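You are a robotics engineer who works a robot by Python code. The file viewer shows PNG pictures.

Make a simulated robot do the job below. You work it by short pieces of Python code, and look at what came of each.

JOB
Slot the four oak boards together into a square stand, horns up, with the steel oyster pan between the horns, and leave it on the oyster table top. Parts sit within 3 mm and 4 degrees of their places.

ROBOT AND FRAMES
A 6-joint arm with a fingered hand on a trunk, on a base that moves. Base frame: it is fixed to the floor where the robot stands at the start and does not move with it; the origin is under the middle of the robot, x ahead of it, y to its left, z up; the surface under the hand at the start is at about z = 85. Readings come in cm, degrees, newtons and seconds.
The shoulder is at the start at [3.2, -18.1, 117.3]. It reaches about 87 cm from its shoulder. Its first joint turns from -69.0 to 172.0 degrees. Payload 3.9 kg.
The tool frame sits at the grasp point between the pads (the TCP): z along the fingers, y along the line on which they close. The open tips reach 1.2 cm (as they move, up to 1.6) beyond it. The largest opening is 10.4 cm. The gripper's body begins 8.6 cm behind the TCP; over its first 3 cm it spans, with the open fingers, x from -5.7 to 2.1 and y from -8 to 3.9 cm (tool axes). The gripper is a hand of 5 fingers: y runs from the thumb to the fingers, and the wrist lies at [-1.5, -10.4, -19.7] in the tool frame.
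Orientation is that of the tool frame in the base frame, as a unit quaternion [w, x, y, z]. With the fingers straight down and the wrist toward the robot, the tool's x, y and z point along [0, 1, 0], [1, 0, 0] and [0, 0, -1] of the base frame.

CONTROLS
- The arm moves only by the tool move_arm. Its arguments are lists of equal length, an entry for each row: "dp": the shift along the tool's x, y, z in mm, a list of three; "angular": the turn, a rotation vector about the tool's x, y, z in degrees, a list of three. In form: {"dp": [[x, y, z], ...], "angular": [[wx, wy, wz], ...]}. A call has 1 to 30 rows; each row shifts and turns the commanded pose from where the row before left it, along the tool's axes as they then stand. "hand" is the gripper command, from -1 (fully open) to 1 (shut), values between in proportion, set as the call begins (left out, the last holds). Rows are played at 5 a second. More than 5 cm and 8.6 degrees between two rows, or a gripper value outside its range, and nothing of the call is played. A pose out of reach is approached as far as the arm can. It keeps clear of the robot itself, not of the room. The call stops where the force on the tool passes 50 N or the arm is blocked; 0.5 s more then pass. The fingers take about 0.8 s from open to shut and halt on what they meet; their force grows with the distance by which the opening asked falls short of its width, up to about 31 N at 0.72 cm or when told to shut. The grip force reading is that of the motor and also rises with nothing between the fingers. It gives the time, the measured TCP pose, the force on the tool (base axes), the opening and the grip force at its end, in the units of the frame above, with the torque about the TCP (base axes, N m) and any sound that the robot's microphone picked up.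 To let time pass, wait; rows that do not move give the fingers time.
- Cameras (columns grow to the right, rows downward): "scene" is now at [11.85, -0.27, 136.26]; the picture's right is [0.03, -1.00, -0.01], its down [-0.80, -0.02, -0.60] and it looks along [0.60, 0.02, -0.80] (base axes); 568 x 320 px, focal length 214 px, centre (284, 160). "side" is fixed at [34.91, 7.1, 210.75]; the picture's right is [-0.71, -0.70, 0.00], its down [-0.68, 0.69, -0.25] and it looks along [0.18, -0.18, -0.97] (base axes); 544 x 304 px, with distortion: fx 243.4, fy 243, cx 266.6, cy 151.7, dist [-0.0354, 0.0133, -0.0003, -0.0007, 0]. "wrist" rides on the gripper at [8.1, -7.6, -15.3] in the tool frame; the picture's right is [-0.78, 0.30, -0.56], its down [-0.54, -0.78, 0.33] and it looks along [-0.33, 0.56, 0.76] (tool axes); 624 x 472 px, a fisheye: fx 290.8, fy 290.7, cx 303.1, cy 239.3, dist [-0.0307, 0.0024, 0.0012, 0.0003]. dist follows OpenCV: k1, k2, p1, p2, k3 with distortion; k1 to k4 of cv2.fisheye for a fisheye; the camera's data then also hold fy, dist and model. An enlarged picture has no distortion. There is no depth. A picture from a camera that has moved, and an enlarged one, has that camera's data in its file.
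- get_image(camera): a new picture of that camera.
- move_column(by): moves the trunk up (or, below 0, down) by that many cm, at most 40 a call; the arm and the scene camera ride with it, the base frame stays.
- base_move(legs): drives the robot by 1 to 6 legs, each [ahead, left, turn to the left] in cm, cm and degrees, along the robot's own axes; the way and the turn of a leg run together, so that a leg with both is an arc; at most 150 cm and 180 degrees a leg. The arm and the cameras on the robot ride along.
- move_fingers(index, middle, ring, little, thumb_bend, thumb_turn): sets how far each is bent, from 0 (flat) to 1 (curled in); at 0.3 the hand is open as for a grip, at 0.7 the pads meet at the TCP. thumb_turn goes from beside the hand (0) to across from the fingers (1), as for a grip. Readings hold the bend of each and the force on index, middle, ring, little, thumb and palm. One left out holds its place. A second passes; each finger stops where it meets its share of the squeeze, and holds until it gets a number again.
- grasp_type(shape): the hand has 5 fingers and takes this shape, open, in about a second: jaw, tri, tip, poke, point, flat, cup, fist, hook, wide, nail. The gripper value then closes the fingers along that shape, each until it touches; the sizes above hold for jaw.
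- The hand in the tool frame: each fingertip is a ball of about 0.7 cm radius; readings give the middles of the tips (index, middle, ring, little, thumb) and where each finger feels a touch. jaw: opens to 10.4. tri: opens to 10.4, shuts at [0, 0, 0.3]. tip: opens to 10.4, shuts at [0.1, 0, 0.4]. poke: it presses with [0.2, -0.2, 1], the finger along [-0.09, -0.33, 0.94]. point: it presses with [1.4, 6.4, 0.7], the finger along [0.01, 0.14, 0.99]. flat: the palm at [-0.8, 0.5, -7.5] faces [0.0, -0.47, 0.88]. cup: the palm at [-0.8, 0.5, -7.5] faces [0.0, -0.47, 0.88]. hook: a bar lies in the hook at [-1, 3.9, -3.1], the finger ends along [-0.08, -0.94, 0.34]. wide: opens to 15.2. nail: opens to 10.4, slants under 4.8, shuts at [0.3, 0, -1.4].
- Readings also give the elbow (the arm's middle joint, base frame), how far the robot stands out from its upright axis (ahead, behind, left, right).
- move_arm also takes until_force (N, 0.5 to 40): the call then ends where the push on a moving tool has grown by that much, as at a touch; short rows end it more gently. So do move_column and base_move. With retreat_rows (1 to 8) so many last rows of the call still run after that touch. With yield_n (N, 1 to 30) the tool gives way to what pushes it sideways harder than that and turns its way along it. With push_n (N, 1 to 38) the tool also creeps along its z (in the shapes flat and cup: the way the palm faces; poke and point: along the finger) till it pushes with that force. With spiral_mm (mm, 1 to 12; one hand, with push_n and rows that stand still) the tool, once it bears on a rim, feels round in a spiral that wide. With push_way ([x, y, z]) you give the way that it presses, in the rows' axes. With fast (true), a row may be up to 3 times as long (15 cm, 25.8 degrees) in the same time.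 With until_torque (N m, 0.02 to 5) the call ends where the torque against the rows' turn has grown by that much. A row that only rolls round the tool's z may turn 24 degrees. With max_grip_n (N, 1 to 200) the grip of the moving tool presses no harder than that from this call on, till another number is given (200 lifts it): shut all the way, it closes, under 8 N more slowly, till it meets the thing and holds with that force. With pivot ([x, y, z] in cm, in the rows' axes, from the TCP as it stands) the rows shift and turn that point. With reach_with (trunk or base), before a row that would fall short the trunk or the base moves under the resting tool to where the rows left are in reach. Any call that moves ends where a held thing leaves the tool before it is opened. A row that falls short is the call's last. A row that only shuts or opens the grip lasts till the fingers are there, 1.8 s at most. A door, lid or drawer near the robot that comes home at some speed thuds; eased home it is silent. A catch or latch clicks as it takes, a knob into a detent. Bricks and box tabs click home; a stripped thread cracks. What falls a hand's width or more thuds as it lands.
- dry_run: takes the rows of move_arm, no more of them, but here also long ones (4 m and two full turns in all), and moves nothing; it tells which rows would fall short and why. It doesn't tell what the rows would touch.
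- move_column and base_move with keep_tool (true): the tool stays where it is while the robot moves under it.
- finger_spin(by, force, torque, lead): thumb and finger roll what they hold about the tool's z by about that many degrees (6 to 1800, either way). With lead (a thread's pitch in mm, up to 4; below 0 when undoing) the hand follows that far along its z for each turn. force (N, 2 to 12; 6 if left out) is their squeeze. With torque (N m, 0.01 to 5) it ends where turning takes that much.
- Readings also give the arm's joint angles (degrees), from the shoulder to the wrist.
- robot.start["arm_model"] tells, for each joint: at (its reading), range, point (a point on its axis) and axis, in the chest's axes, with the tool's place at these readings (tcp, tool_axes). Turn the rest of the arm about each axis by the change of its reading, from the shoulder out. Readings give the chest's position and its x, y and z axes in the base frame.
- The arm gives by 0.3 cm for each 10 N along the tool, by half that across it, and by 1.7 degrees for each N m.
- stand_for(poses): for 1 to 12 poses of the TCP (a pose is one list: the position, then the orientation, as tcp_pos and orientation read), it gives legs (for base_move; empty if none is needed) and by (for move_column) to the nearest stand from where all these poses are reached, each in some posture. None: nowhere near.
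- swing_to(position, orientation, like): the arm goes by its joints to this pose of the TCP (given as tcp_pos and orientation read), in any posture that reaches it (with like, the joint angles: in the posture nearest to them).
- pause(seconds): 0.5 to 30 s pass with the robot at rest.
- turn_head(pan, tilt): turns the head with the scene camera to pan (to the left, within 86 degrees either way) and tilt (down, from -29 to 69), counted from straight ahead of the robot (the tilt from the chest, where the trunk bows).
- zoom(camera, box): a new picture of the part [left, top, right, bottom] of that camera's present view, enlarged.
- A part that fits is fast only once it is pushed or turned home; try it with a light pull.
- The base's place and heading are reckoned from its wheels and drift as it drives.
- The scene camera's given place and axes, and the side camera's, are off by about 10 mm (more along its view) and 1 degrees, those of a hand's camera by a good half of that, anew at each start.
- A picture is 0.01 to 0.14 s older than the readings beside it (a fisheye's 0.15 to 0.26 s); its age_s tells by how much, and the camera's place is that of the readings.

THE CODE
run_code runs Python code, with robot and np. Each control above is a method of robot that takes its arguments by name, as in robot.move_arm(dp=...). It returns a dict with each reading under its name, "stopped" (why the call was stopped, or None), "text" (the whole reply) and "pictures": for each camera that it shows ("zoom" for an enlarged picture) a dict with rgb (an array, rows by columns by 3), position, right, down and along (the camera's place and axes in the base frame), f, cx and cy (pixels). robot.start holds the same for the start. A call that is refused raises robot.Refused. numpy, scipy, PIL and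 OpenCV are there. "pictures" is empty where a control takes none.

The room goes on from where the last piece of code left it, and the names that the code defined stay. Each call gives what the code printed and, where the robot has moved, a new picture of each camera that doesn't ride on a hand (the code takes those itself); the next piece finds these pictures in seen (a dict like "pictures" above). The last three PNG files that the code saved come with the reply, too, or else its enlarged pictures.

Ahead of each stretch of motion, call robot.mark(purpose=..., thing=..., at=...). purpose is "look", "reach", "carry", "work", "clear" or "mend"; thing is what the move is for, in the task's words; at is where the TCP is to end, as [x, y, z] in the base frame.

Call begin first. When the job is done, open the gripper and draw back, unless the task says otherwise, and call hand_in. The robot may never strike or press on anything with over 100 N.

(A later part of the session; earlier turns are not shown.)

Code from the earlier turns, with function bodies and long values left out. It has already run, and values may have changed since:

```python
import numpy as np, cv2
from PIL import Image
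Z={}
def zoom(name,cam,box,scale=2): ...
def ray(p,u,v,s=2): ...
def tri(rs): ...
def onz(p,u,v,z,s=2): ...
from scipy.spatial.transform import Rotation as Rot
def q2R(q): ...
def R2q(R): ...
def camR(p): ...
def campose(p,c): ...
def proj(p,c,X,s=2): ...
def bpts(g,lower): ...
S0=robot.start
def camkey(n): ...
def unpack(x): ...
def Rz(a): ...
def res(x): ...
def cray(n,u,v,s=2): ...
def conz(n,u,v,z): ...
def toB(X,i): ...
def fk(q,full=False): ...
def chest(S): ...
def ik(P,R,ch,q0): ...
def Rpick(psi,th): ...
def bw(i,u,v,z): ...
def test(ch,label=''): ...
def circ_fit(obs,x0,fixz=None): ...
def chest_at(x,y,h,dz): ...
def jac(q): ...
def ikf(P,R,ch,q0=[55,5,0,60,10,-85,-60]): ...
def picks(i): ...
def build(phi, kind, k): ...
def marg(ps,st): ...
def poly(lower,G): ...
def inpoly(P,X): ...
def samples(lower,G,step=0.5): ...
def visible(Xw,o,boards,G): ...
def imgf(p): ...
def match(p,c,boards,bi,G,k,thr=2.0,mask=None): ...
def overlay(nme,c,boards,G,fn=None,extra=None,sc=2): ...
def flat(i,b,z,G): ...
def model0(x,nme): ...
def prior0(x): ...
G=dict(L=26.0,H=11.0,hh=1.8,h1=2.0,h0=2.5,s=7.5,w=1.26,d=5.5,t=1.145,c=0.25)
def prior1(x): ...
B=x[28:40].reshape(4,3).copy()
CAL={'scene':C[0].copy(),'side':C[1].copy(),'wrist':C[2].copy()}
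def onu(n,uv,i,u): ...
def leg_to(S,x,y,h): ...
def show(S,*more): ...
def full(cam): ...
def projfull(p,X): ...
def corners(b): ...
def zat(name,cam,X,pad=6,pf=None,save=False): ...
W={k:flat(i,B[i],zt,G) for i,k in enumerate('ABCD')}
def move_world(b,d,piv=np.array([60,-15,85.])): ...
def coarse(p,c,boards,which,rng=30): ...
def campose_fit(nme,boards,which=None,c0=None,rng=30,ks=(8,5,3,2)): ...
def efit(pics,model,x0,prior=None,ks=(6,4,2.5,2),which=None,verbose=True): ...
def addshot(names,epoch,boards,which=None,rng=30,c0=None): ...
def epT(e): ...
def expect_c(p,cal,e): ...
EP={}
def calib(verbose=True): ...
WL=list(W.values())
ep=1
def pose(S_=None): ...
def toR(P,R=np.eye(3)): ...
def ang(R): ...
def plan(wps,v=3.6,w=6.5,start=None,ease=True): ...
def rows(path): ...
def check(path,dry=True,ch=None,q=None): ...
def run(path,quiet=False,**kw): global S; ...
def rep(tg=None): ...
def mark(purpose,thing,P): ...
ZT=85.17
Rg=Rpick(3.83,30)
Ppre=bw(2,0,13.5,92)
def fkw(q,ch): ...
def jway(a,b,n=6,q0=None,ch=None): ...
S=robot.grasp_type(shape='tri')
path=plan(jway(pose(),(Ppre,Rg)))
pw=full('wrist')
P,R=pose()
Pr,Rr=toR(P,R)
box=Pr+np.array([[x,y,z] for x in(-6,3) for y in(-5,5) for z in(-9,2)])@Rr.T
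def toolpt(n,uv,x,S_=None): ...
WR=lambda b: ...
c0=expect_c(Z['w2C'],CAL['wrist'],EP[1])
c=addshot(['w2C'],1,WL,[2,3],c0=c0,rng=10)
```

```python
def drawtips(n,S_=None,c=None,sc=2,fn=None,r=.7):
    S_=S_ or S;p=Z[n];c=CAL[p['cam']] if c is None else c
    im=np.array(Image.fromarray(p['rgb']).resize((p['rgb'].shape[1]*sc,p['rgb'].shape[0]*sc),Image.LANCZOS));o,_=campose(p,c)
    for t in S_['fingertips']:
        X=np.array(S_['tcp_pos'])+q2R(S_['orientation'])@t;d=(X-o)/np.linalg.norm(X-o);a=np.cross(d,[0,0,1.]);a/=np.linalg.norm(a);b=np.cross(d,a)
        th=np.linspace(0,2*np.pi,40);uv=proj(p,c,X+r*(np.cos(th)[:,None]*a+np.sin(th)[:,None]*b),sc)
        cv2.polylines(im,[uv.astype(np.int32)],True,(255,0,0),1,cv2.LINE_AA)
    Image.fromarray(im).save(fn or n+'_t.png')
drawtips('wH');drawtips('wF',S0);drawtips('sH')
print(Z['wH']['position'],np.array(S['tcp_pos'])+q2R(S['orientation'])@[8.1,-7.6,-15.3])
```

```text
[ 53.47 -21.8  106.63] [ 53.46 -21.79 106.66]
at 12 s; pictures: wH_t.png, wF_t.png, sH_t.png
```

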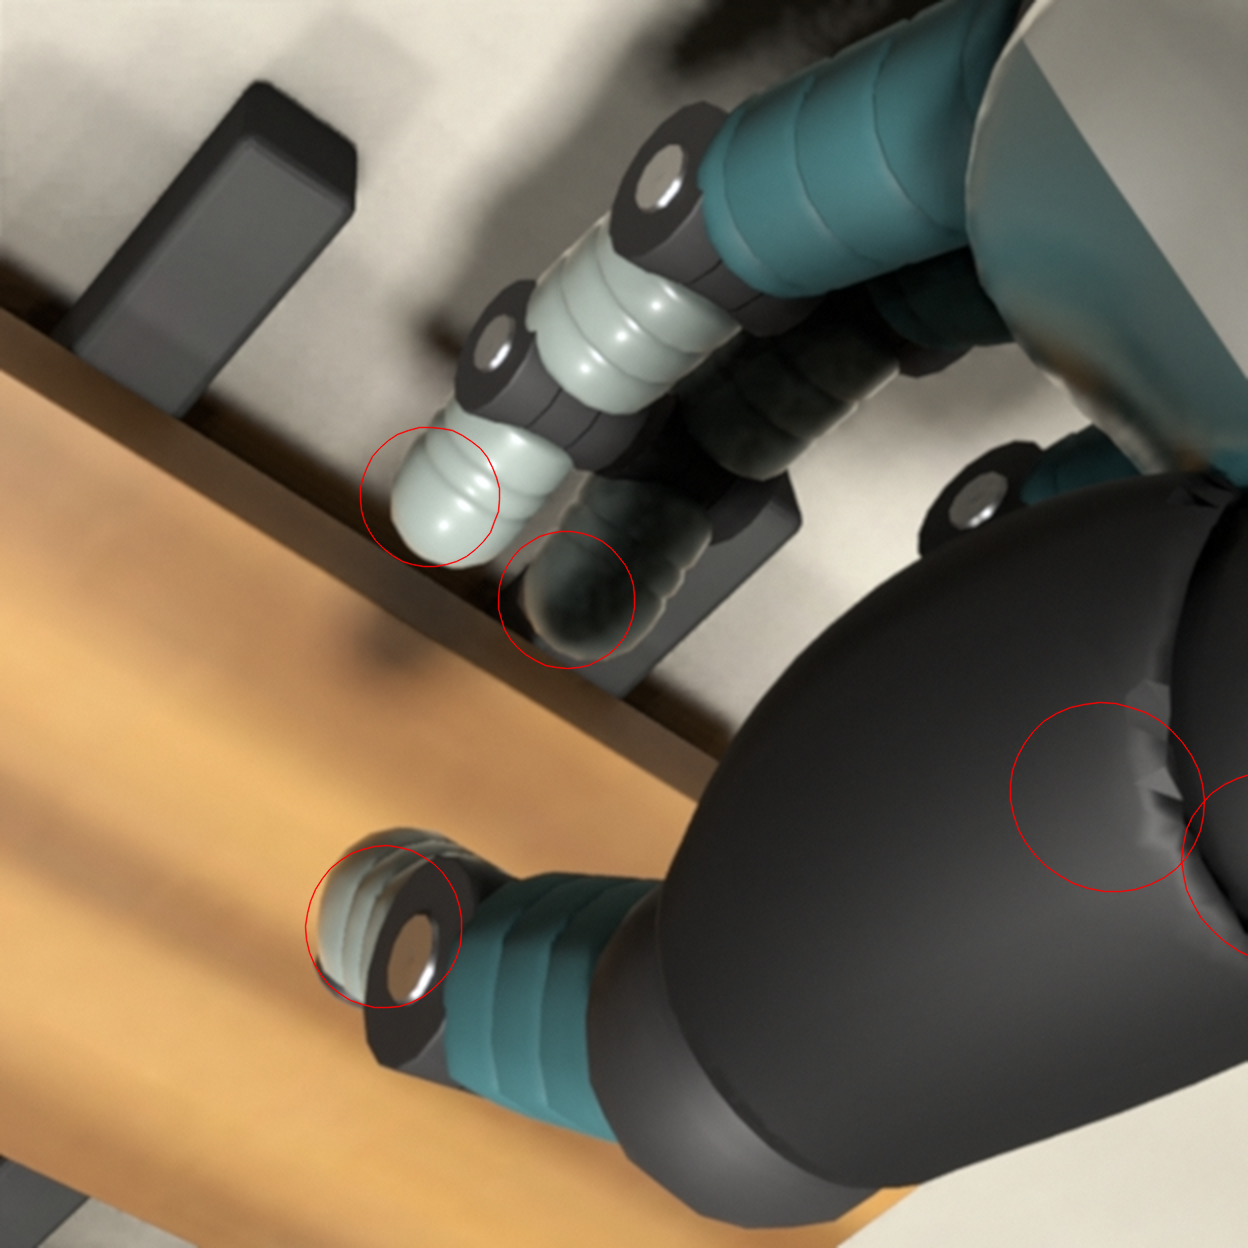

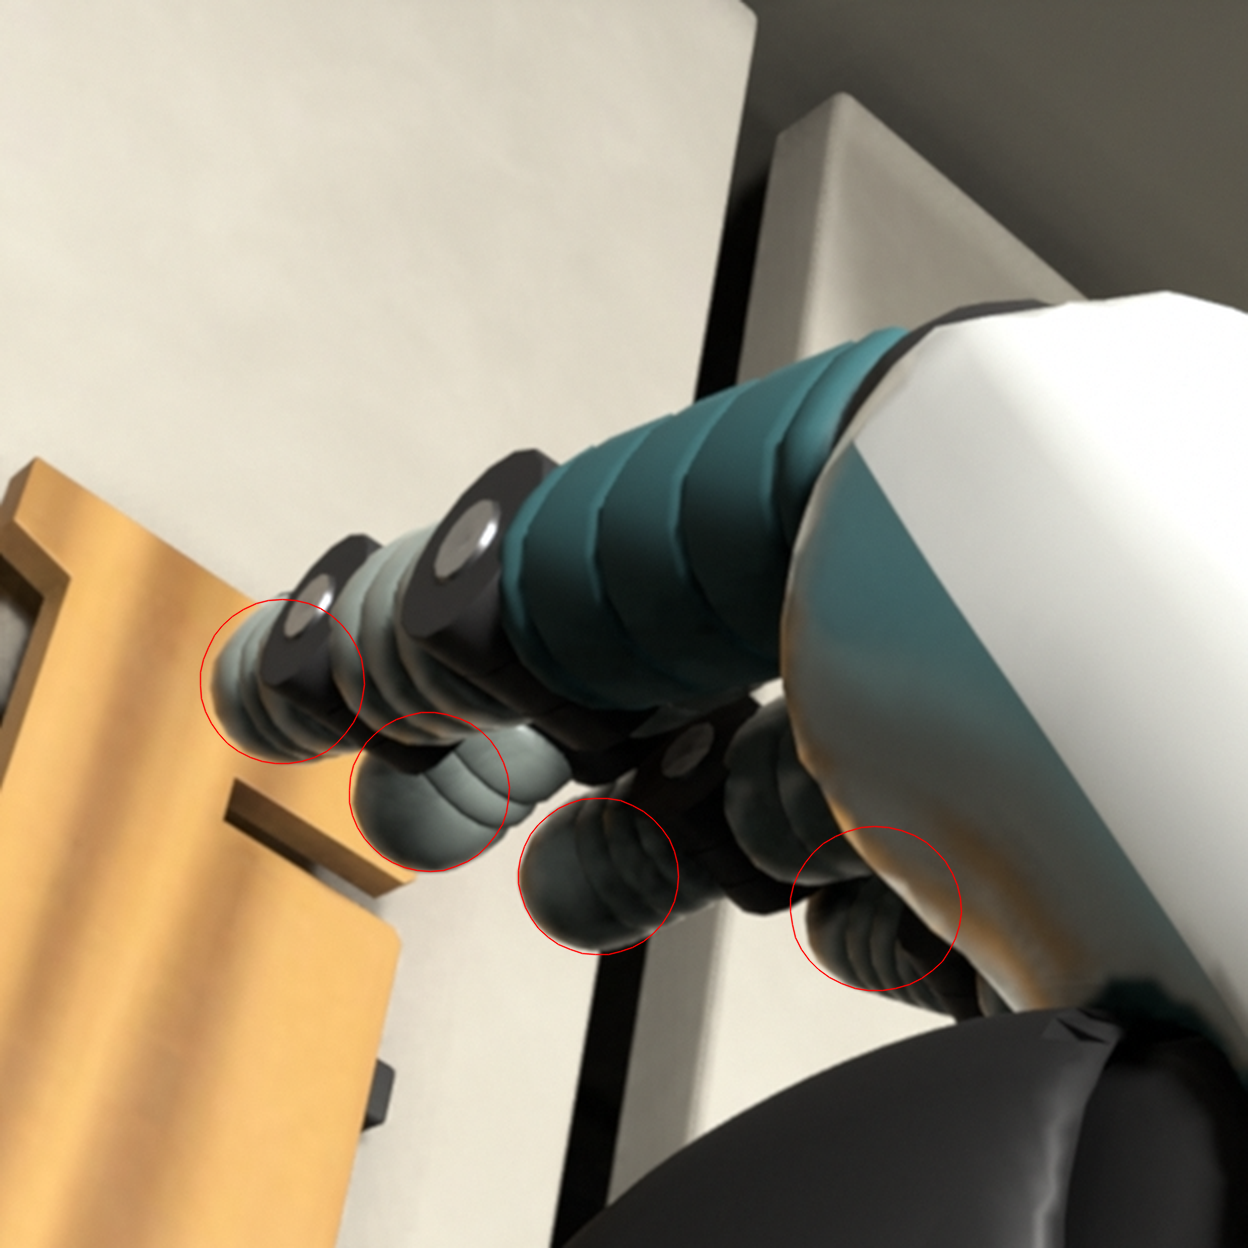

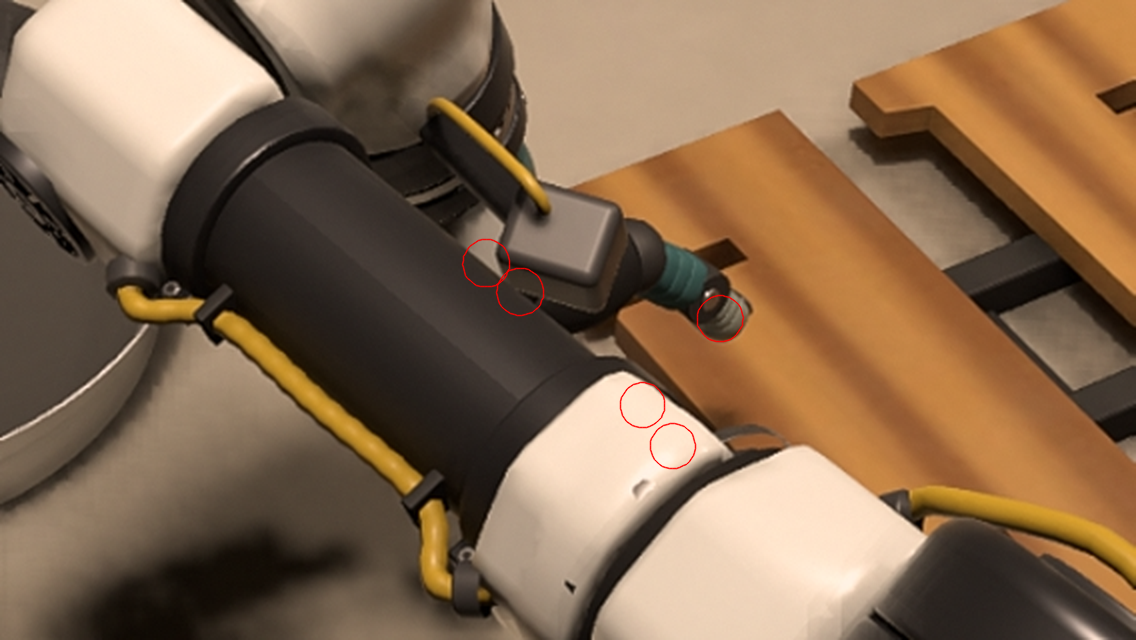

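```python
def vis_pose(n,c,S_=None):
    # tool pose in the world from a wrist picture's solved camera pose
    S_=S_ or S;p=Z[n];o1,R1=campose(p,c);o0,R0_=campose(p,CAL['wrist']);D=R1@R0_.T
    return o1+D@(np.array(S_['tcp_pos'])-o0),D@q2R(S_['orientation'])
Pv,Rv=vis_pose('w2C',c);P,R=pose();print(Pv-P,np.degrees(Rot.from_matrix(Rv@R.T).as_rotvec()))
FT=np.array([0,1.97,0.40])  # mean of the index and middle tip centres
def at_tip(i,v,h,th,u=0):
    R=Rpick(B[i,2],th);return bw(i,u,v,ZT+h)-R@FT,R
tg=at_tip(2,12.3,0.9,35);print(tg[0])
mark('reach','first lower oak board',at_tip(2,9.6,.85,35)[0])
path=plan([at_tip(2,12.8,2.5,35),tg],v=1.2);check(path,dry=False)
run(path,until_force=4);print(S['fingertips'])
def look(name,boards,which,X,rng=8,add=True,save=True):
    zat(name,'wrist',np.array([toR(x)[0] for x in X]));c0=expect_c(Z[name],CAL['wrist'],EP[ep])
    c=addshot([name],ep,boards,which,c0=c0,rng=rng) if add else campose_fit(name,boards,which,c0=c0,rng=rng)[0]
    Pv,Rv=vis_pose(name,c);P,R=pose();print('vision - reading',Pv-P,np.degrees(Rot.from_matrix(Rv@R.T).as_rotvec()))
    if save: overlay(name,c,boards,G)
    return Pv,Rv
Pv,Rv=look('w3',WL,[2,3],corners(W['C']))
for t in S['fingertips']: print(toB(Pv+Rv@t,2)-[0,0,ZT])
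```

```text
[-0.07 -0.13  0.05] [-0.09  0.16 -0.12]
[ 62.11 -33.23  87.91]
rows 7 margins [22, 22, 24, 25, 27, 29, 31, 31] end q [ 24.  39.   0.  51.  18. -83. -86.] elbow [ 33. -18. 112.]
stop: stopped in row 7: the force on the tool changed by as much as was asked; the commanded pose now lies on the row's line, as far along as the tool got | P [ 62.4  -33.27  88.18] ('err', [0.29, -0.04, 0.26], [-0.2, -0.1, -0.1]) F [-0.8, -0.5, 3.2] T [0.05, -0.03, -0.03] gap 2.51 grip 0.0 ff [0.0, 3.0, 0.1, 0.0, 0.1, 0.0] q [23.2, 39.2, 0.0, 52.7, 17.4, -84.3, -85.4]
  > touch: [-, [-0.84, 3.93, -0.14], -, -, -]
  > joints allow a turn about the tool's z of: [170.0, -20.0]
  > stopped in row 7: the force on the tool changed by as much as was asked; the commanded pose now lies on the row's line, as far along as the tool got
[[0.92, 2.07, 0.47], [-0.81, 1.75, 0.25], [-2.5, -0.64, -5.48], [-3.62, -0.79, -6.2], [-0.05, -2.11, 0.31]]
w3/2:245,0.31 w3/3:274,0.25
['w3'] [-1.06  0.61 -0.3   0.22 -0.37  0.83] [0.03 0.02 0.02 0.05 0.05 0.04]
vision - reading [-0.1   0.06  0.08] [ 0.11  0.25 -0.04]
[-0.73 12.3   1.12]
[ 1.   12.29  1.5 ]
[ 2.72 15.62  6.73]
[ 3.84 16.12  7.26]
[ 0.25 10.04  4.64]
at 15 s; pictures: scene, side, w3_o.png
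```

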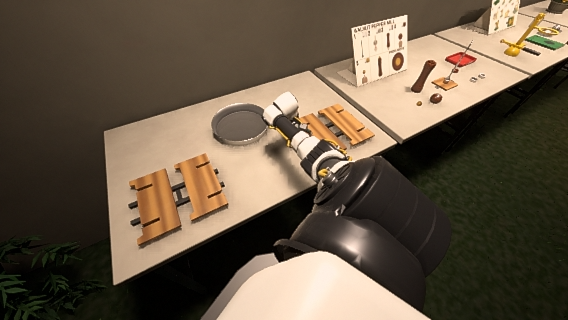

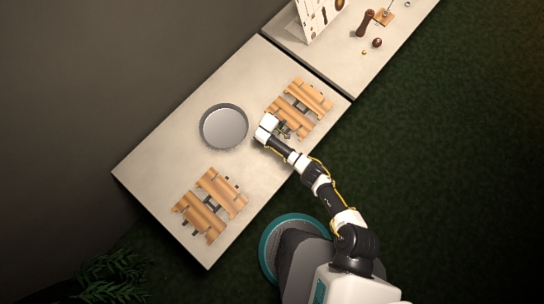

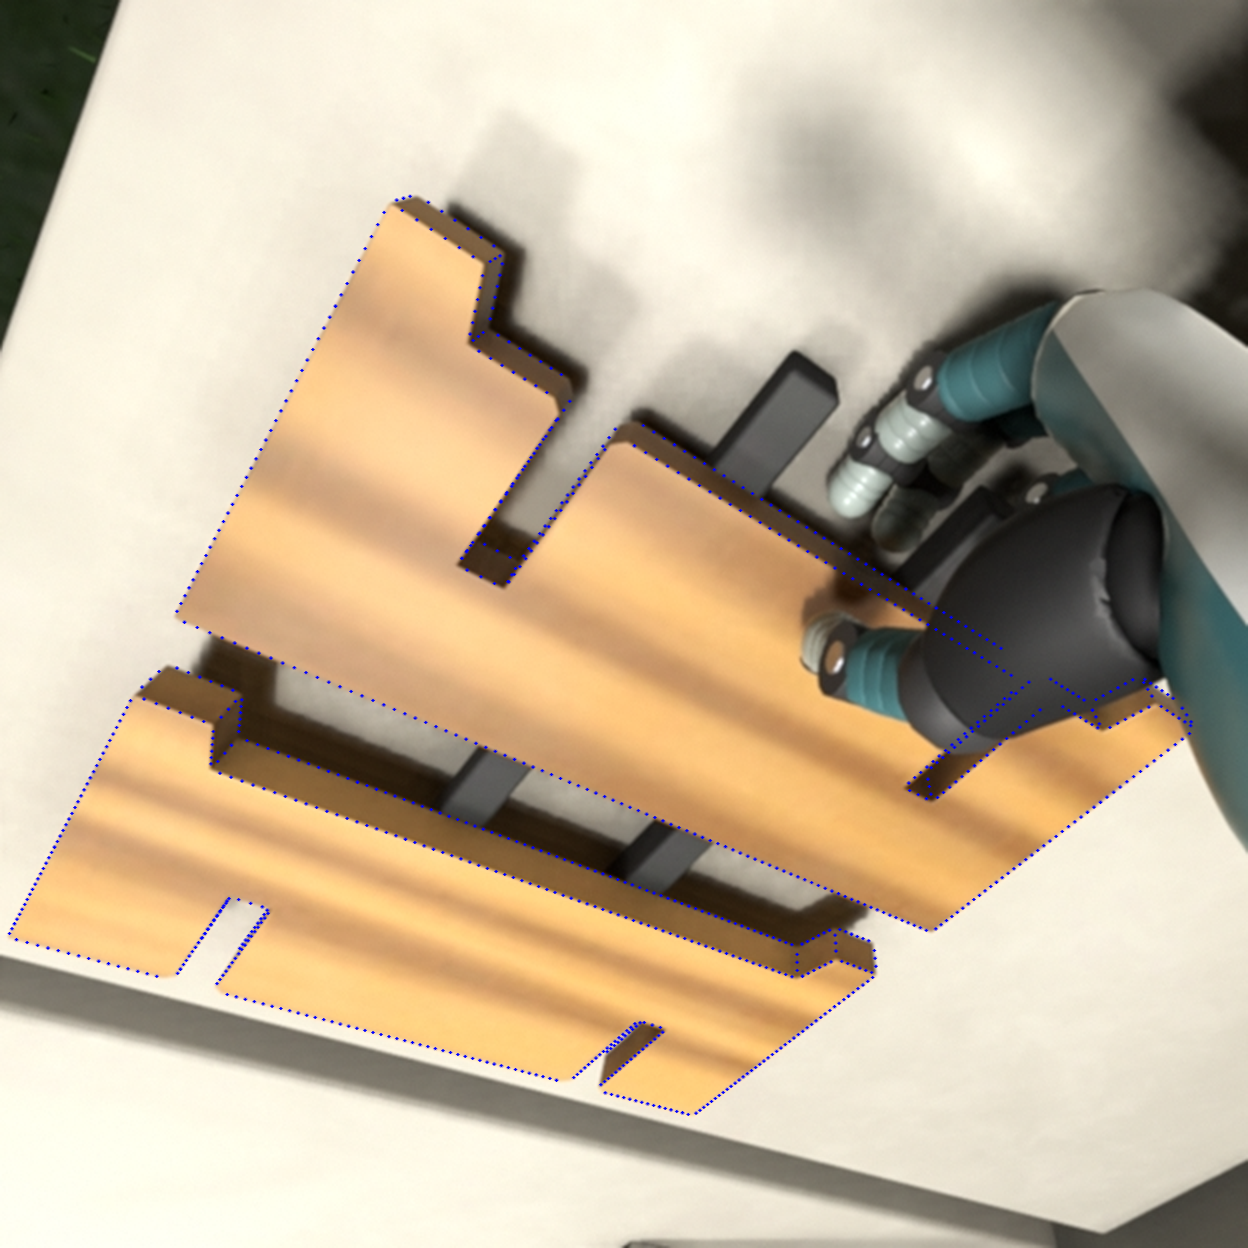

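```python
Pr,Rr=np.array(S['tcp_pos']),q2R(S['orientation'])
zat('wH2','wrist',Pr+np.array([[x,y,z] for x in(-2,2) for y in(0,4.5) for z in(-5,1)])@Rr.T,pad=2)
p=Z['wH2'];im=(255*(p['rgb']/255.)**.5).astype(np.uint8);Image.fromarray(im).resize((1248,1248),Image.LANCZOS).save('wH2.png')
print(proj(p,CAL['wrist'],Pr+np.array([[-.84,3.93,-.14],[-.84,3.34,-.55],[-.81,1.75,.25],[.92,2.07,.47],[.9,2.75,-1.42]])@Rr.T))
for uv in [(660,455),(880,300)]: print(toolpt('wH1',uv,-.95,dict(tcp_pos=None,orientation=None) and {'tcp_pos':Z['wH1']['position']-Rr@[8.1,-7.6,-15.3],'orientation':S['orientation']}) if False else '')
```

```text
[[579.08 628.08]
 [595.82 674.31]
 [470.74 880.71]
 [282.01 730.97]
 [469.33 572.47]]
at 15 s; pictures: wH2.png
```

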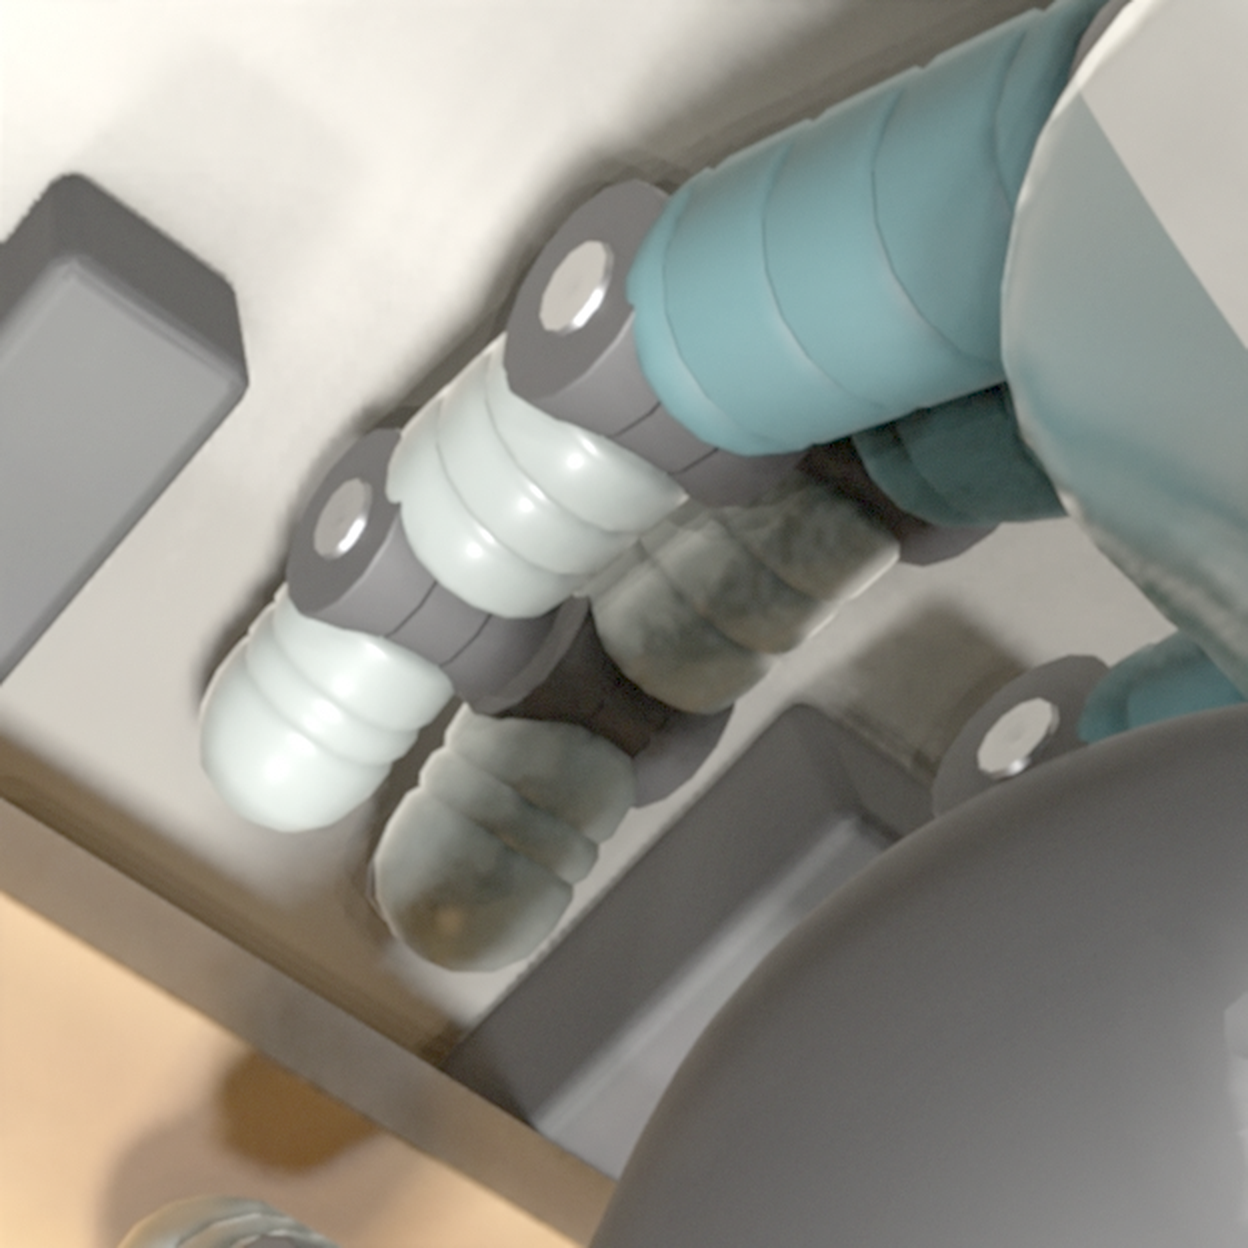

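```python
FT=np.array([0,2.42,0.45])
tg=at_tip(2,12.1,0.72,46)
path=plan([at_tip(2,12.3,1.55,41),at_tip(2,12.2,1.2,46),tg],v=.6,w=4,ease=False);print(len(path))
run(path,until_force=2,hand=0.37);print(S['fingertips'])
Pv,Rv=look('w4',WL,[2,3],corners(W['C']),save=False)
for t in S['fingertips']: print(toB(Pv+Rv@t,2)-[0,0,ZT])
def tipzoom(n='wH2'):
    Pr,Rr=np.array(S['tcp_pos']),q2R(S['orientation'])
    p=zat(n,'wrist',Pr+np.array([[x,y,z] for x in(-3,3) for y in(-3,4) for z in(-4,2)])@Rr.T,pad=2)
    Image.fromarray((255*(p['rgb']/255.)**.6).astype(np.uint8)).resize((936,936),Image.LANCZOS).save(n+'.png')
tipzoom()
```

```text
5
stop: stopped in row 4: the force on the tool changed by as much as was asked; the commanded pose now lies on the row's line, as far along as the tool got | P [ 62.12 -33.94  87.91] ('err', [-0.04, 0.11, 0.01], [0.1, 0.0, 0.5]) F [-0.2, -0.7, -0.1] T [0.02, -0.05, 0.03] gap 3.17 grip 0.0 ff [0.1, 0.6, 0.0, 0.0, 0.1, 0.0] q [22.7, 44.9, 0.0, 52.0, 33.8, -84.2, -90.3]
  > touch: [-, [-0.89, 4.17, -0.02], -, -, -]
  > joints allow a turn about the tool's z of: [180.0, -10.0]
  > stopped in row 4: the force on the tool changed by as much as was asked; the commanded pose now lies on the row's line, as far along as the tool got
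[[0.87, 2.28, 0.44], [-0.93, 2.28, 0.41], [-2.5, -0.64, -5.48], [-3.62, -0.79, -6.2], [0.07, -2.48, 0.34]]
w4/2:229,0.31 w4/3:255,0.24
['w4'] [-1.21  0.63 -0.34 -0.07 -0.31  0.91] [0.03 0.02 0.02 0.05 0.05 0.04]
vision - reading [-0.13 -0.13 -0.04] [-0.05  0.19 -0.08]
[-1.06 12.    0.8 ]
[ 0.74 12.03  0.82]
[ 2.32 14.03  7.08]
[ 3.44 14.43  7.7 ]
[-0.23  8.65  4.17]
at 17 s; pictures: scene, side, wH2.png
```

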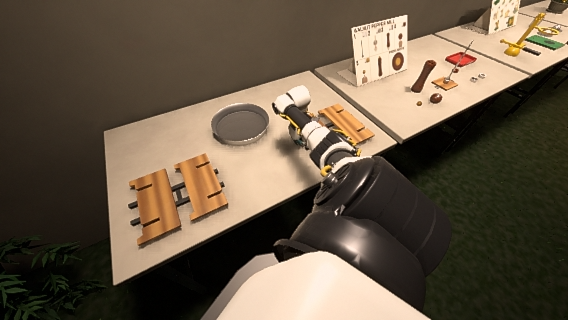

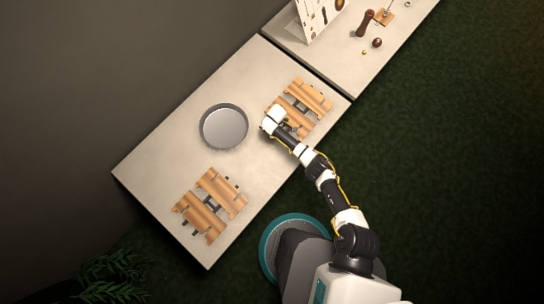

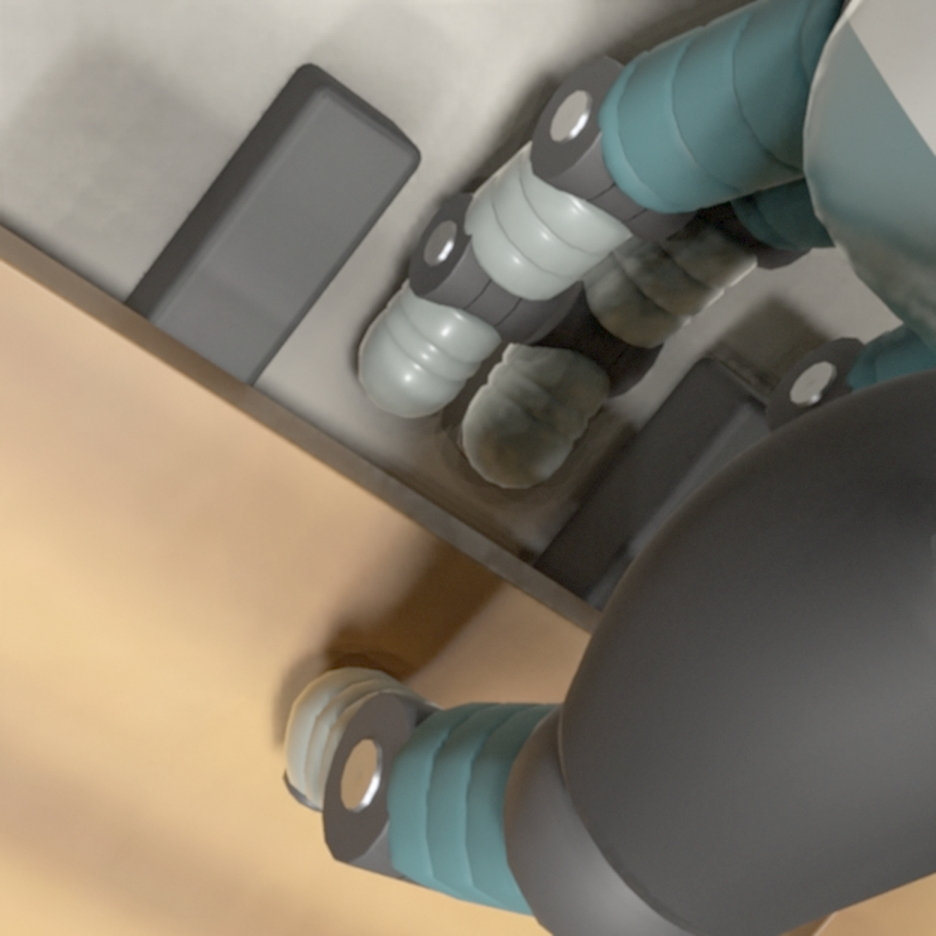

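```python
P,R=pose();vv=Rz(B[2,2])[:,1];uu=Rz(B[2,2])[:,0]
path=plan([(P-1.9*vv+.1*uu+[0,0,.03],R)],v=.5,ease=False)
run(path);print(S['fingertips'])
def fit_board(pics,boards,bi,free,cs,ks=(6,4,2.5,2),sig=None,which=None):
    # pose of one board with the cameras fixed; free: indices into (du,dv,dw, ru,rv,rw) in board axes, about its middle
    lower,R,t=boards[bi];mid=np.array([0,5.5,0])
    def mk(x):
        d=np.zeros(6);d[free]=x;R2=R@Rot.from_rotvec(np.radians(d[3:])).as_matrix();return (lower,R2,t+R@(mid+d[:3])-R2@mid)
    def model(x,n):
        bs=list(boards);bs[bi]=mk(x);return cs[n],bs,G
    x=efit(pics,model,np.zeros(len(free)),lambda x:x/10,ks=ks,which=[bi]);print('moved',x,'sd',efit.sd)
    return mk(x)
Pv,Rv=look('w5',WL,[3],corners(W['C']),add=False,save=False)
c=expect_c(Z['w5'],CAL['wrist'],EP[ep]);cD=campose_fit('w5',WL,[3],c0=c,rng=6)[0]
bC=fit_board(['w5'],WL,2,[0,1,5],{'w5':cD})
for t in S['fingertips']: print(bC[1].T@(Pv+Rv@t-bC[2]))
overlay('w5',cD,[bC,W['D']],G);tipzoom()
```

```text
stop: None | P [ 62.28 -35.8   87.89] ('err', [-0.07, 0.03, -0.05], [-0.0, 0.2, -0.2]) F [0.5, -0.2, 0.1] T [0.03, -0.02, 0.0] gap 3.18 grip 0.0 ff [0.3, 0.6, 0.0, 0.0, 0.1, 0.0] q [24.7, 45.7, 0.0, 47.3, 33.8, -82.4, -93.4]
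  > touch: [-, [-0.79, 4.16, -0.1], -, -, -]
  > joints allow a turn about the tool's z of: [180.0, -10.0]
[[0.87, 2.43, 0.41], [-0.93, 2.28, 0.41], [-2.5, -0.64, -5.48], [-3.62, -0.79, -6.2], [0.07, -2.48, 0.34]]
w5/3:243,0.24
vision - reading [-0.16 -0.05 -0.  ] [-0.01  0.22 -0.03]
w5/3:243,0.24
w5/2:221,0.31
moved [ 0.01 -0.02  0.01] sd [0.01 0.01 0.07]
[-1.06 10.36 -1.61]
[ 0.74 10.26 -1.52]
[ 2.35 12.24  4.74]
[ 3.47 12.64  5.35]
[-0.22  6.87  1.84]
at 19 s; pictures: scene, side, w5_o.png, wH2.png
```

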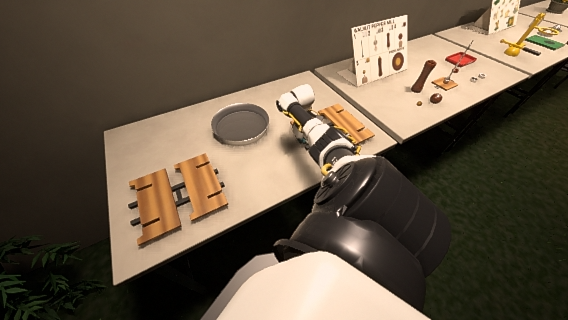

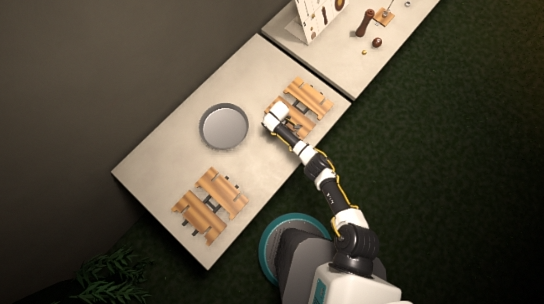

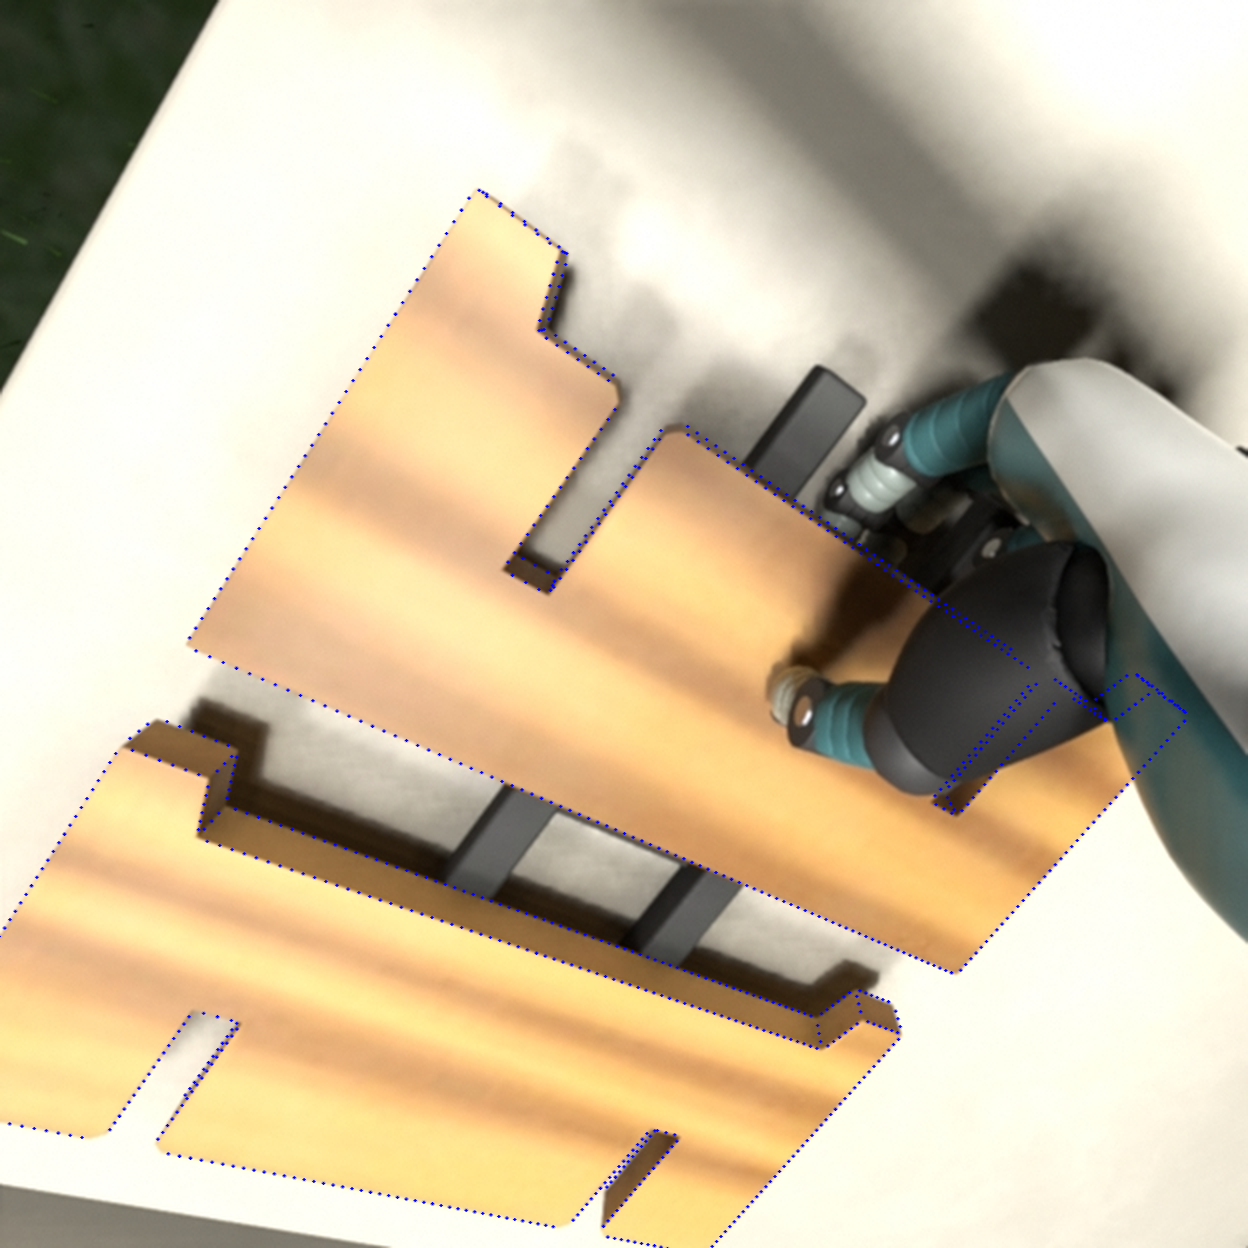

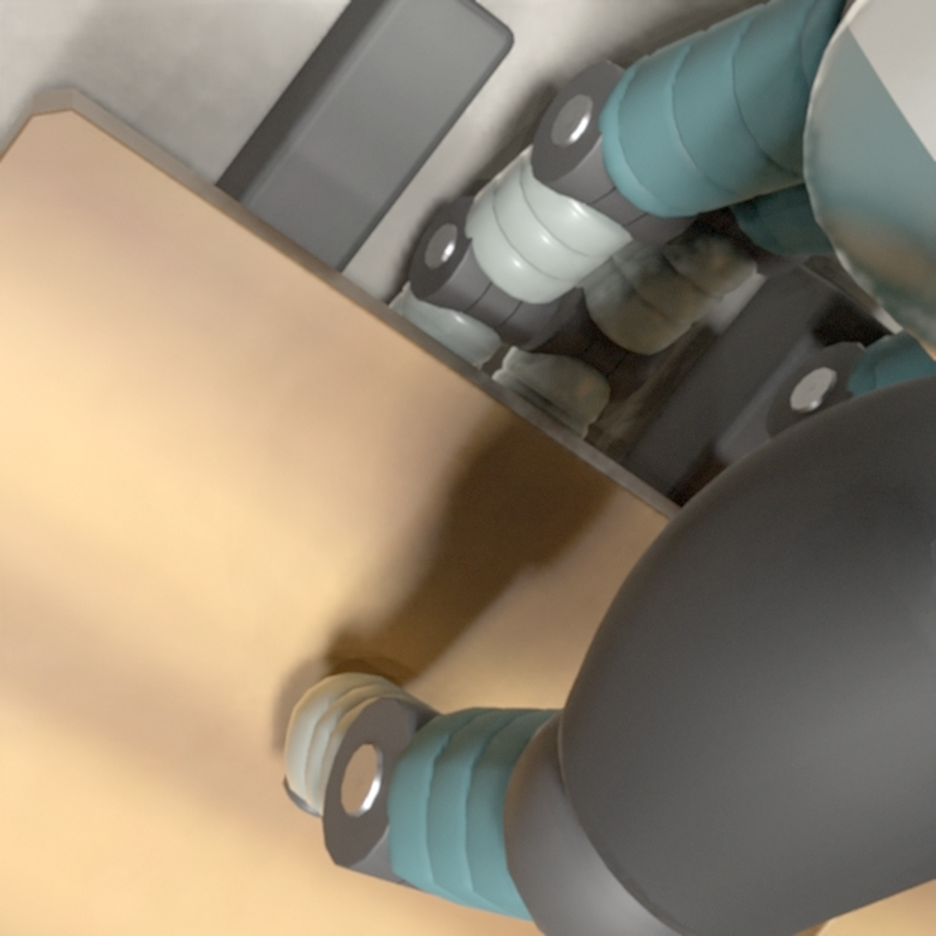

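```python
def arc(i,a0,off,bmax=39.5,th=46,n=8,FT=np.array([0,2.35,.42])):
    R=Rpick(B[i,2],th);out=[]
    for b in np.radians(np.linspace(0,bmax,n+1)):
        a=a0-.68*b
        out.append((bw(i,0,a*np.cos(b)+.68*np.sin(b),ZT+1.8+a*np.sin(b)-.68*np.cos(b))-R@FT+off,R))
    return out
P,R=pose();off=P-Pv;print(off)
wp=arc(2,10.3,off);path=plan(wp,v=1.0);check(path,dry=False)
mark('work','first lower oak board',wp[-1][0])
run(path);print(S['fingertips'])
def tilted(i,beta,dv=0):
    R=Rz(B[i,2])@Rot.from_euler('x',beta,degrees=True).as_matrix();return (i in(0,2),R,bw(i,0,dv,ZT+1.8)+R[:,2]*G['t']/2)
bC=tilted(2,39.5)
zat('w6','wrist',np.array([toR(x)[0] for x in corners(bC)]));c=expect_c(Z['w6'],CAL['wrist'],EP[ep])
bC=fit_board(['w6'],[bC],0,[0,1,2,3,4,5],{'w6':c},ks=(16,10,6,4,2))
P,R=pose()
for t in S['fingertips']: print(bC[1].T@(P+R@t-bC[2]))
overlay('w6',c,[bC],G)
```

```text
[0.16 0.05 0.  ]
rows 10 margins [23, 23, 25, 27, 29, 28, 27, 26, 26, 25, 25] end q [ 24.  52.   0.  54.  39. -90. -93.] elbow [ 34. -24. 117.]
stop: None | P [ 62.35 -37.87  94.87] ('err', [-0.25, 0.17, 0.23], [-0.2, -0.2, -0.1]) F [-0.4, 0.8, -1.8] T [0.04, 0.01, 0.01] gap 3.09 grip 0.1 ff [0.3, 0.6, 0.1, 0.0, 0.0, 0.1] q [20.6, 53.9, 0.0, 58.5, 41.9, -90.2, -89.6]
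  > touch: [[0.9, 1.68, 0.39], [-0.92, 1.76, 0.36], -, -, -]
  > joints allow a turn about the tool's z of: [210.0, -20.0]
[[0.95, 2.35, 0.49], [-0.92, 2.45, 0.32], [-2.5, -0.64, -5.48], [-3.62, -0.79, -6.2], [0.07, -2.48, 0.34]]
w6/0:201,0.30
moved [ 0.19  0.13 -0.01  0.3  -0.59 -0.21] sd [0.01 0.03 0.01 0.11 0.07 0.11]
[-1.23  9.94 -1.23]
[ 0.64 10.13 -1.32]
[ 2.22 15.58  2.35]
[ 3.34 16.28  2.57]
[-0.32  9.59  3.59]
at 22 s; pictures: scene, side, w6_o.png
```

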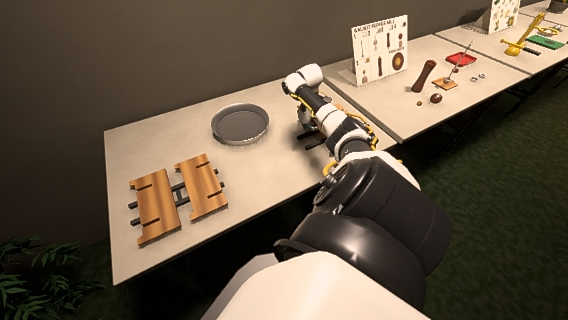

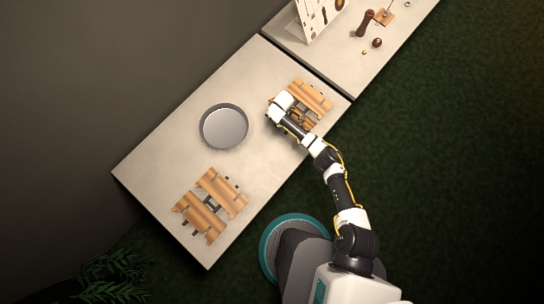

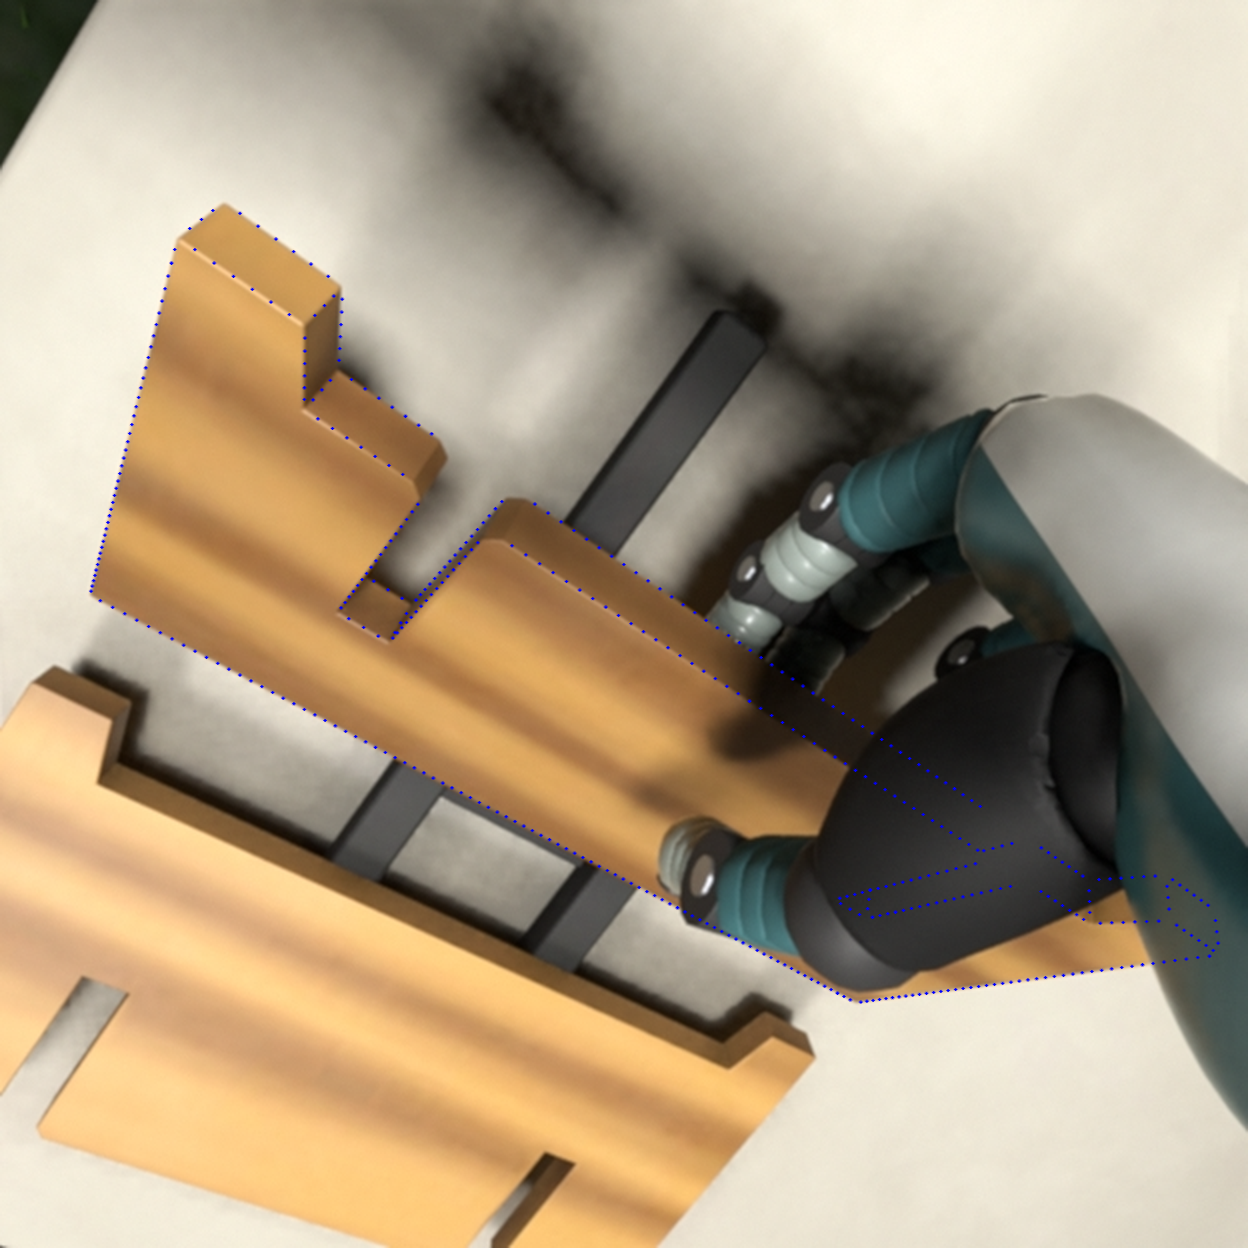

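```python
S=robot.move_arm(dp=[[0,0,0]],angular=[[0,0,0]],hand=1);rep();print(S['fingertips'])
def held_guess(lower,depth=10.0):
    P,R=pose();Rb=R@np.array([[-1,0,0],[0,0,-1],[0,-1,0]]).T;return (lower,Rb,P-Rb[:,1]*depth)
def meas_held(name,b,others=[],ks=(14,9,5,3,2),save=True):
    zat(name,'wrist',np.array([toR(x)[0] for x in corners(b)]));c=expect_c(Z[name],CAL['wrist'],EP[ep])
    b=fit_board([name],[b]+others,0,[0,1,2,3,4,5],{name:c},ks=ks)
    P,R=pose();H=(b[0],R.T@b[1],R.T@(b[2]-P))
    print('in hand: TCP in board',b[1].T@(P-b[2]),'rot vs ideal (tool axes)',np.degrees(Rot.from_matrix(H[1]@np.array([[-1,0,0],[0,0,-1],[0,-1,0]])).as_rotvec()))
    for t in [S['fingertips'][i] for i in(0,1,4)]: print('  tip',b[1].T@(P+R@t-b[2]))
    if save: overlay(name,c,[b]+others,G)
    return H,b
H,bC=meas_held('w7',held_guess(True,10.2))
```

```text
stop: None | P [ 62.41 -37.92  94.83]  F [-0.3, -0.2, -0.5] T [0.05, 0.01, 0.01] gap 1.4 grip 31.2 ff [14.3, 11.8, 0.0, 0.1, 24.4, 0.0] q [20.6, 53.9, 0.0, 58.4, 41.9, -90.2, -89.7]
  > mean force: [0.2, 0.39, -0.55]
  > touch: [[0.79, 1.45, 0.28], [-0.86, 1.47, 0.24], -, -, [0.02, 0.31, 0.11]]
  > joints allow a turn about the tool's z of: [210.0, -20.0]
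[[0.85, 1.96, 0.41], [-0.9, 1.86, 0.33], [-2.56, -0.72, -6.17], [-3.65, -0.67, -6.77], [-0.05, -0.15, 0.14]]
w7/0:149,0.43
moved [ 0.23 -0.96 -0.29 -0.31 -0.57 -0.21] sd [0.02 0.05 0.02 0.13 0.1  0.23]
in hand: TCP in board [-0.24 11.16  0.32] rot vs ideal (tool axes) [0.31 0.21 0.57]
  tip [-1.11 10.76 -1.63]
  tip [ 0.64 10.84 -1.55]
  tip [-0.19 11.02  0.47]
at 24 s; pictures: scene, side, w7_o.png
```

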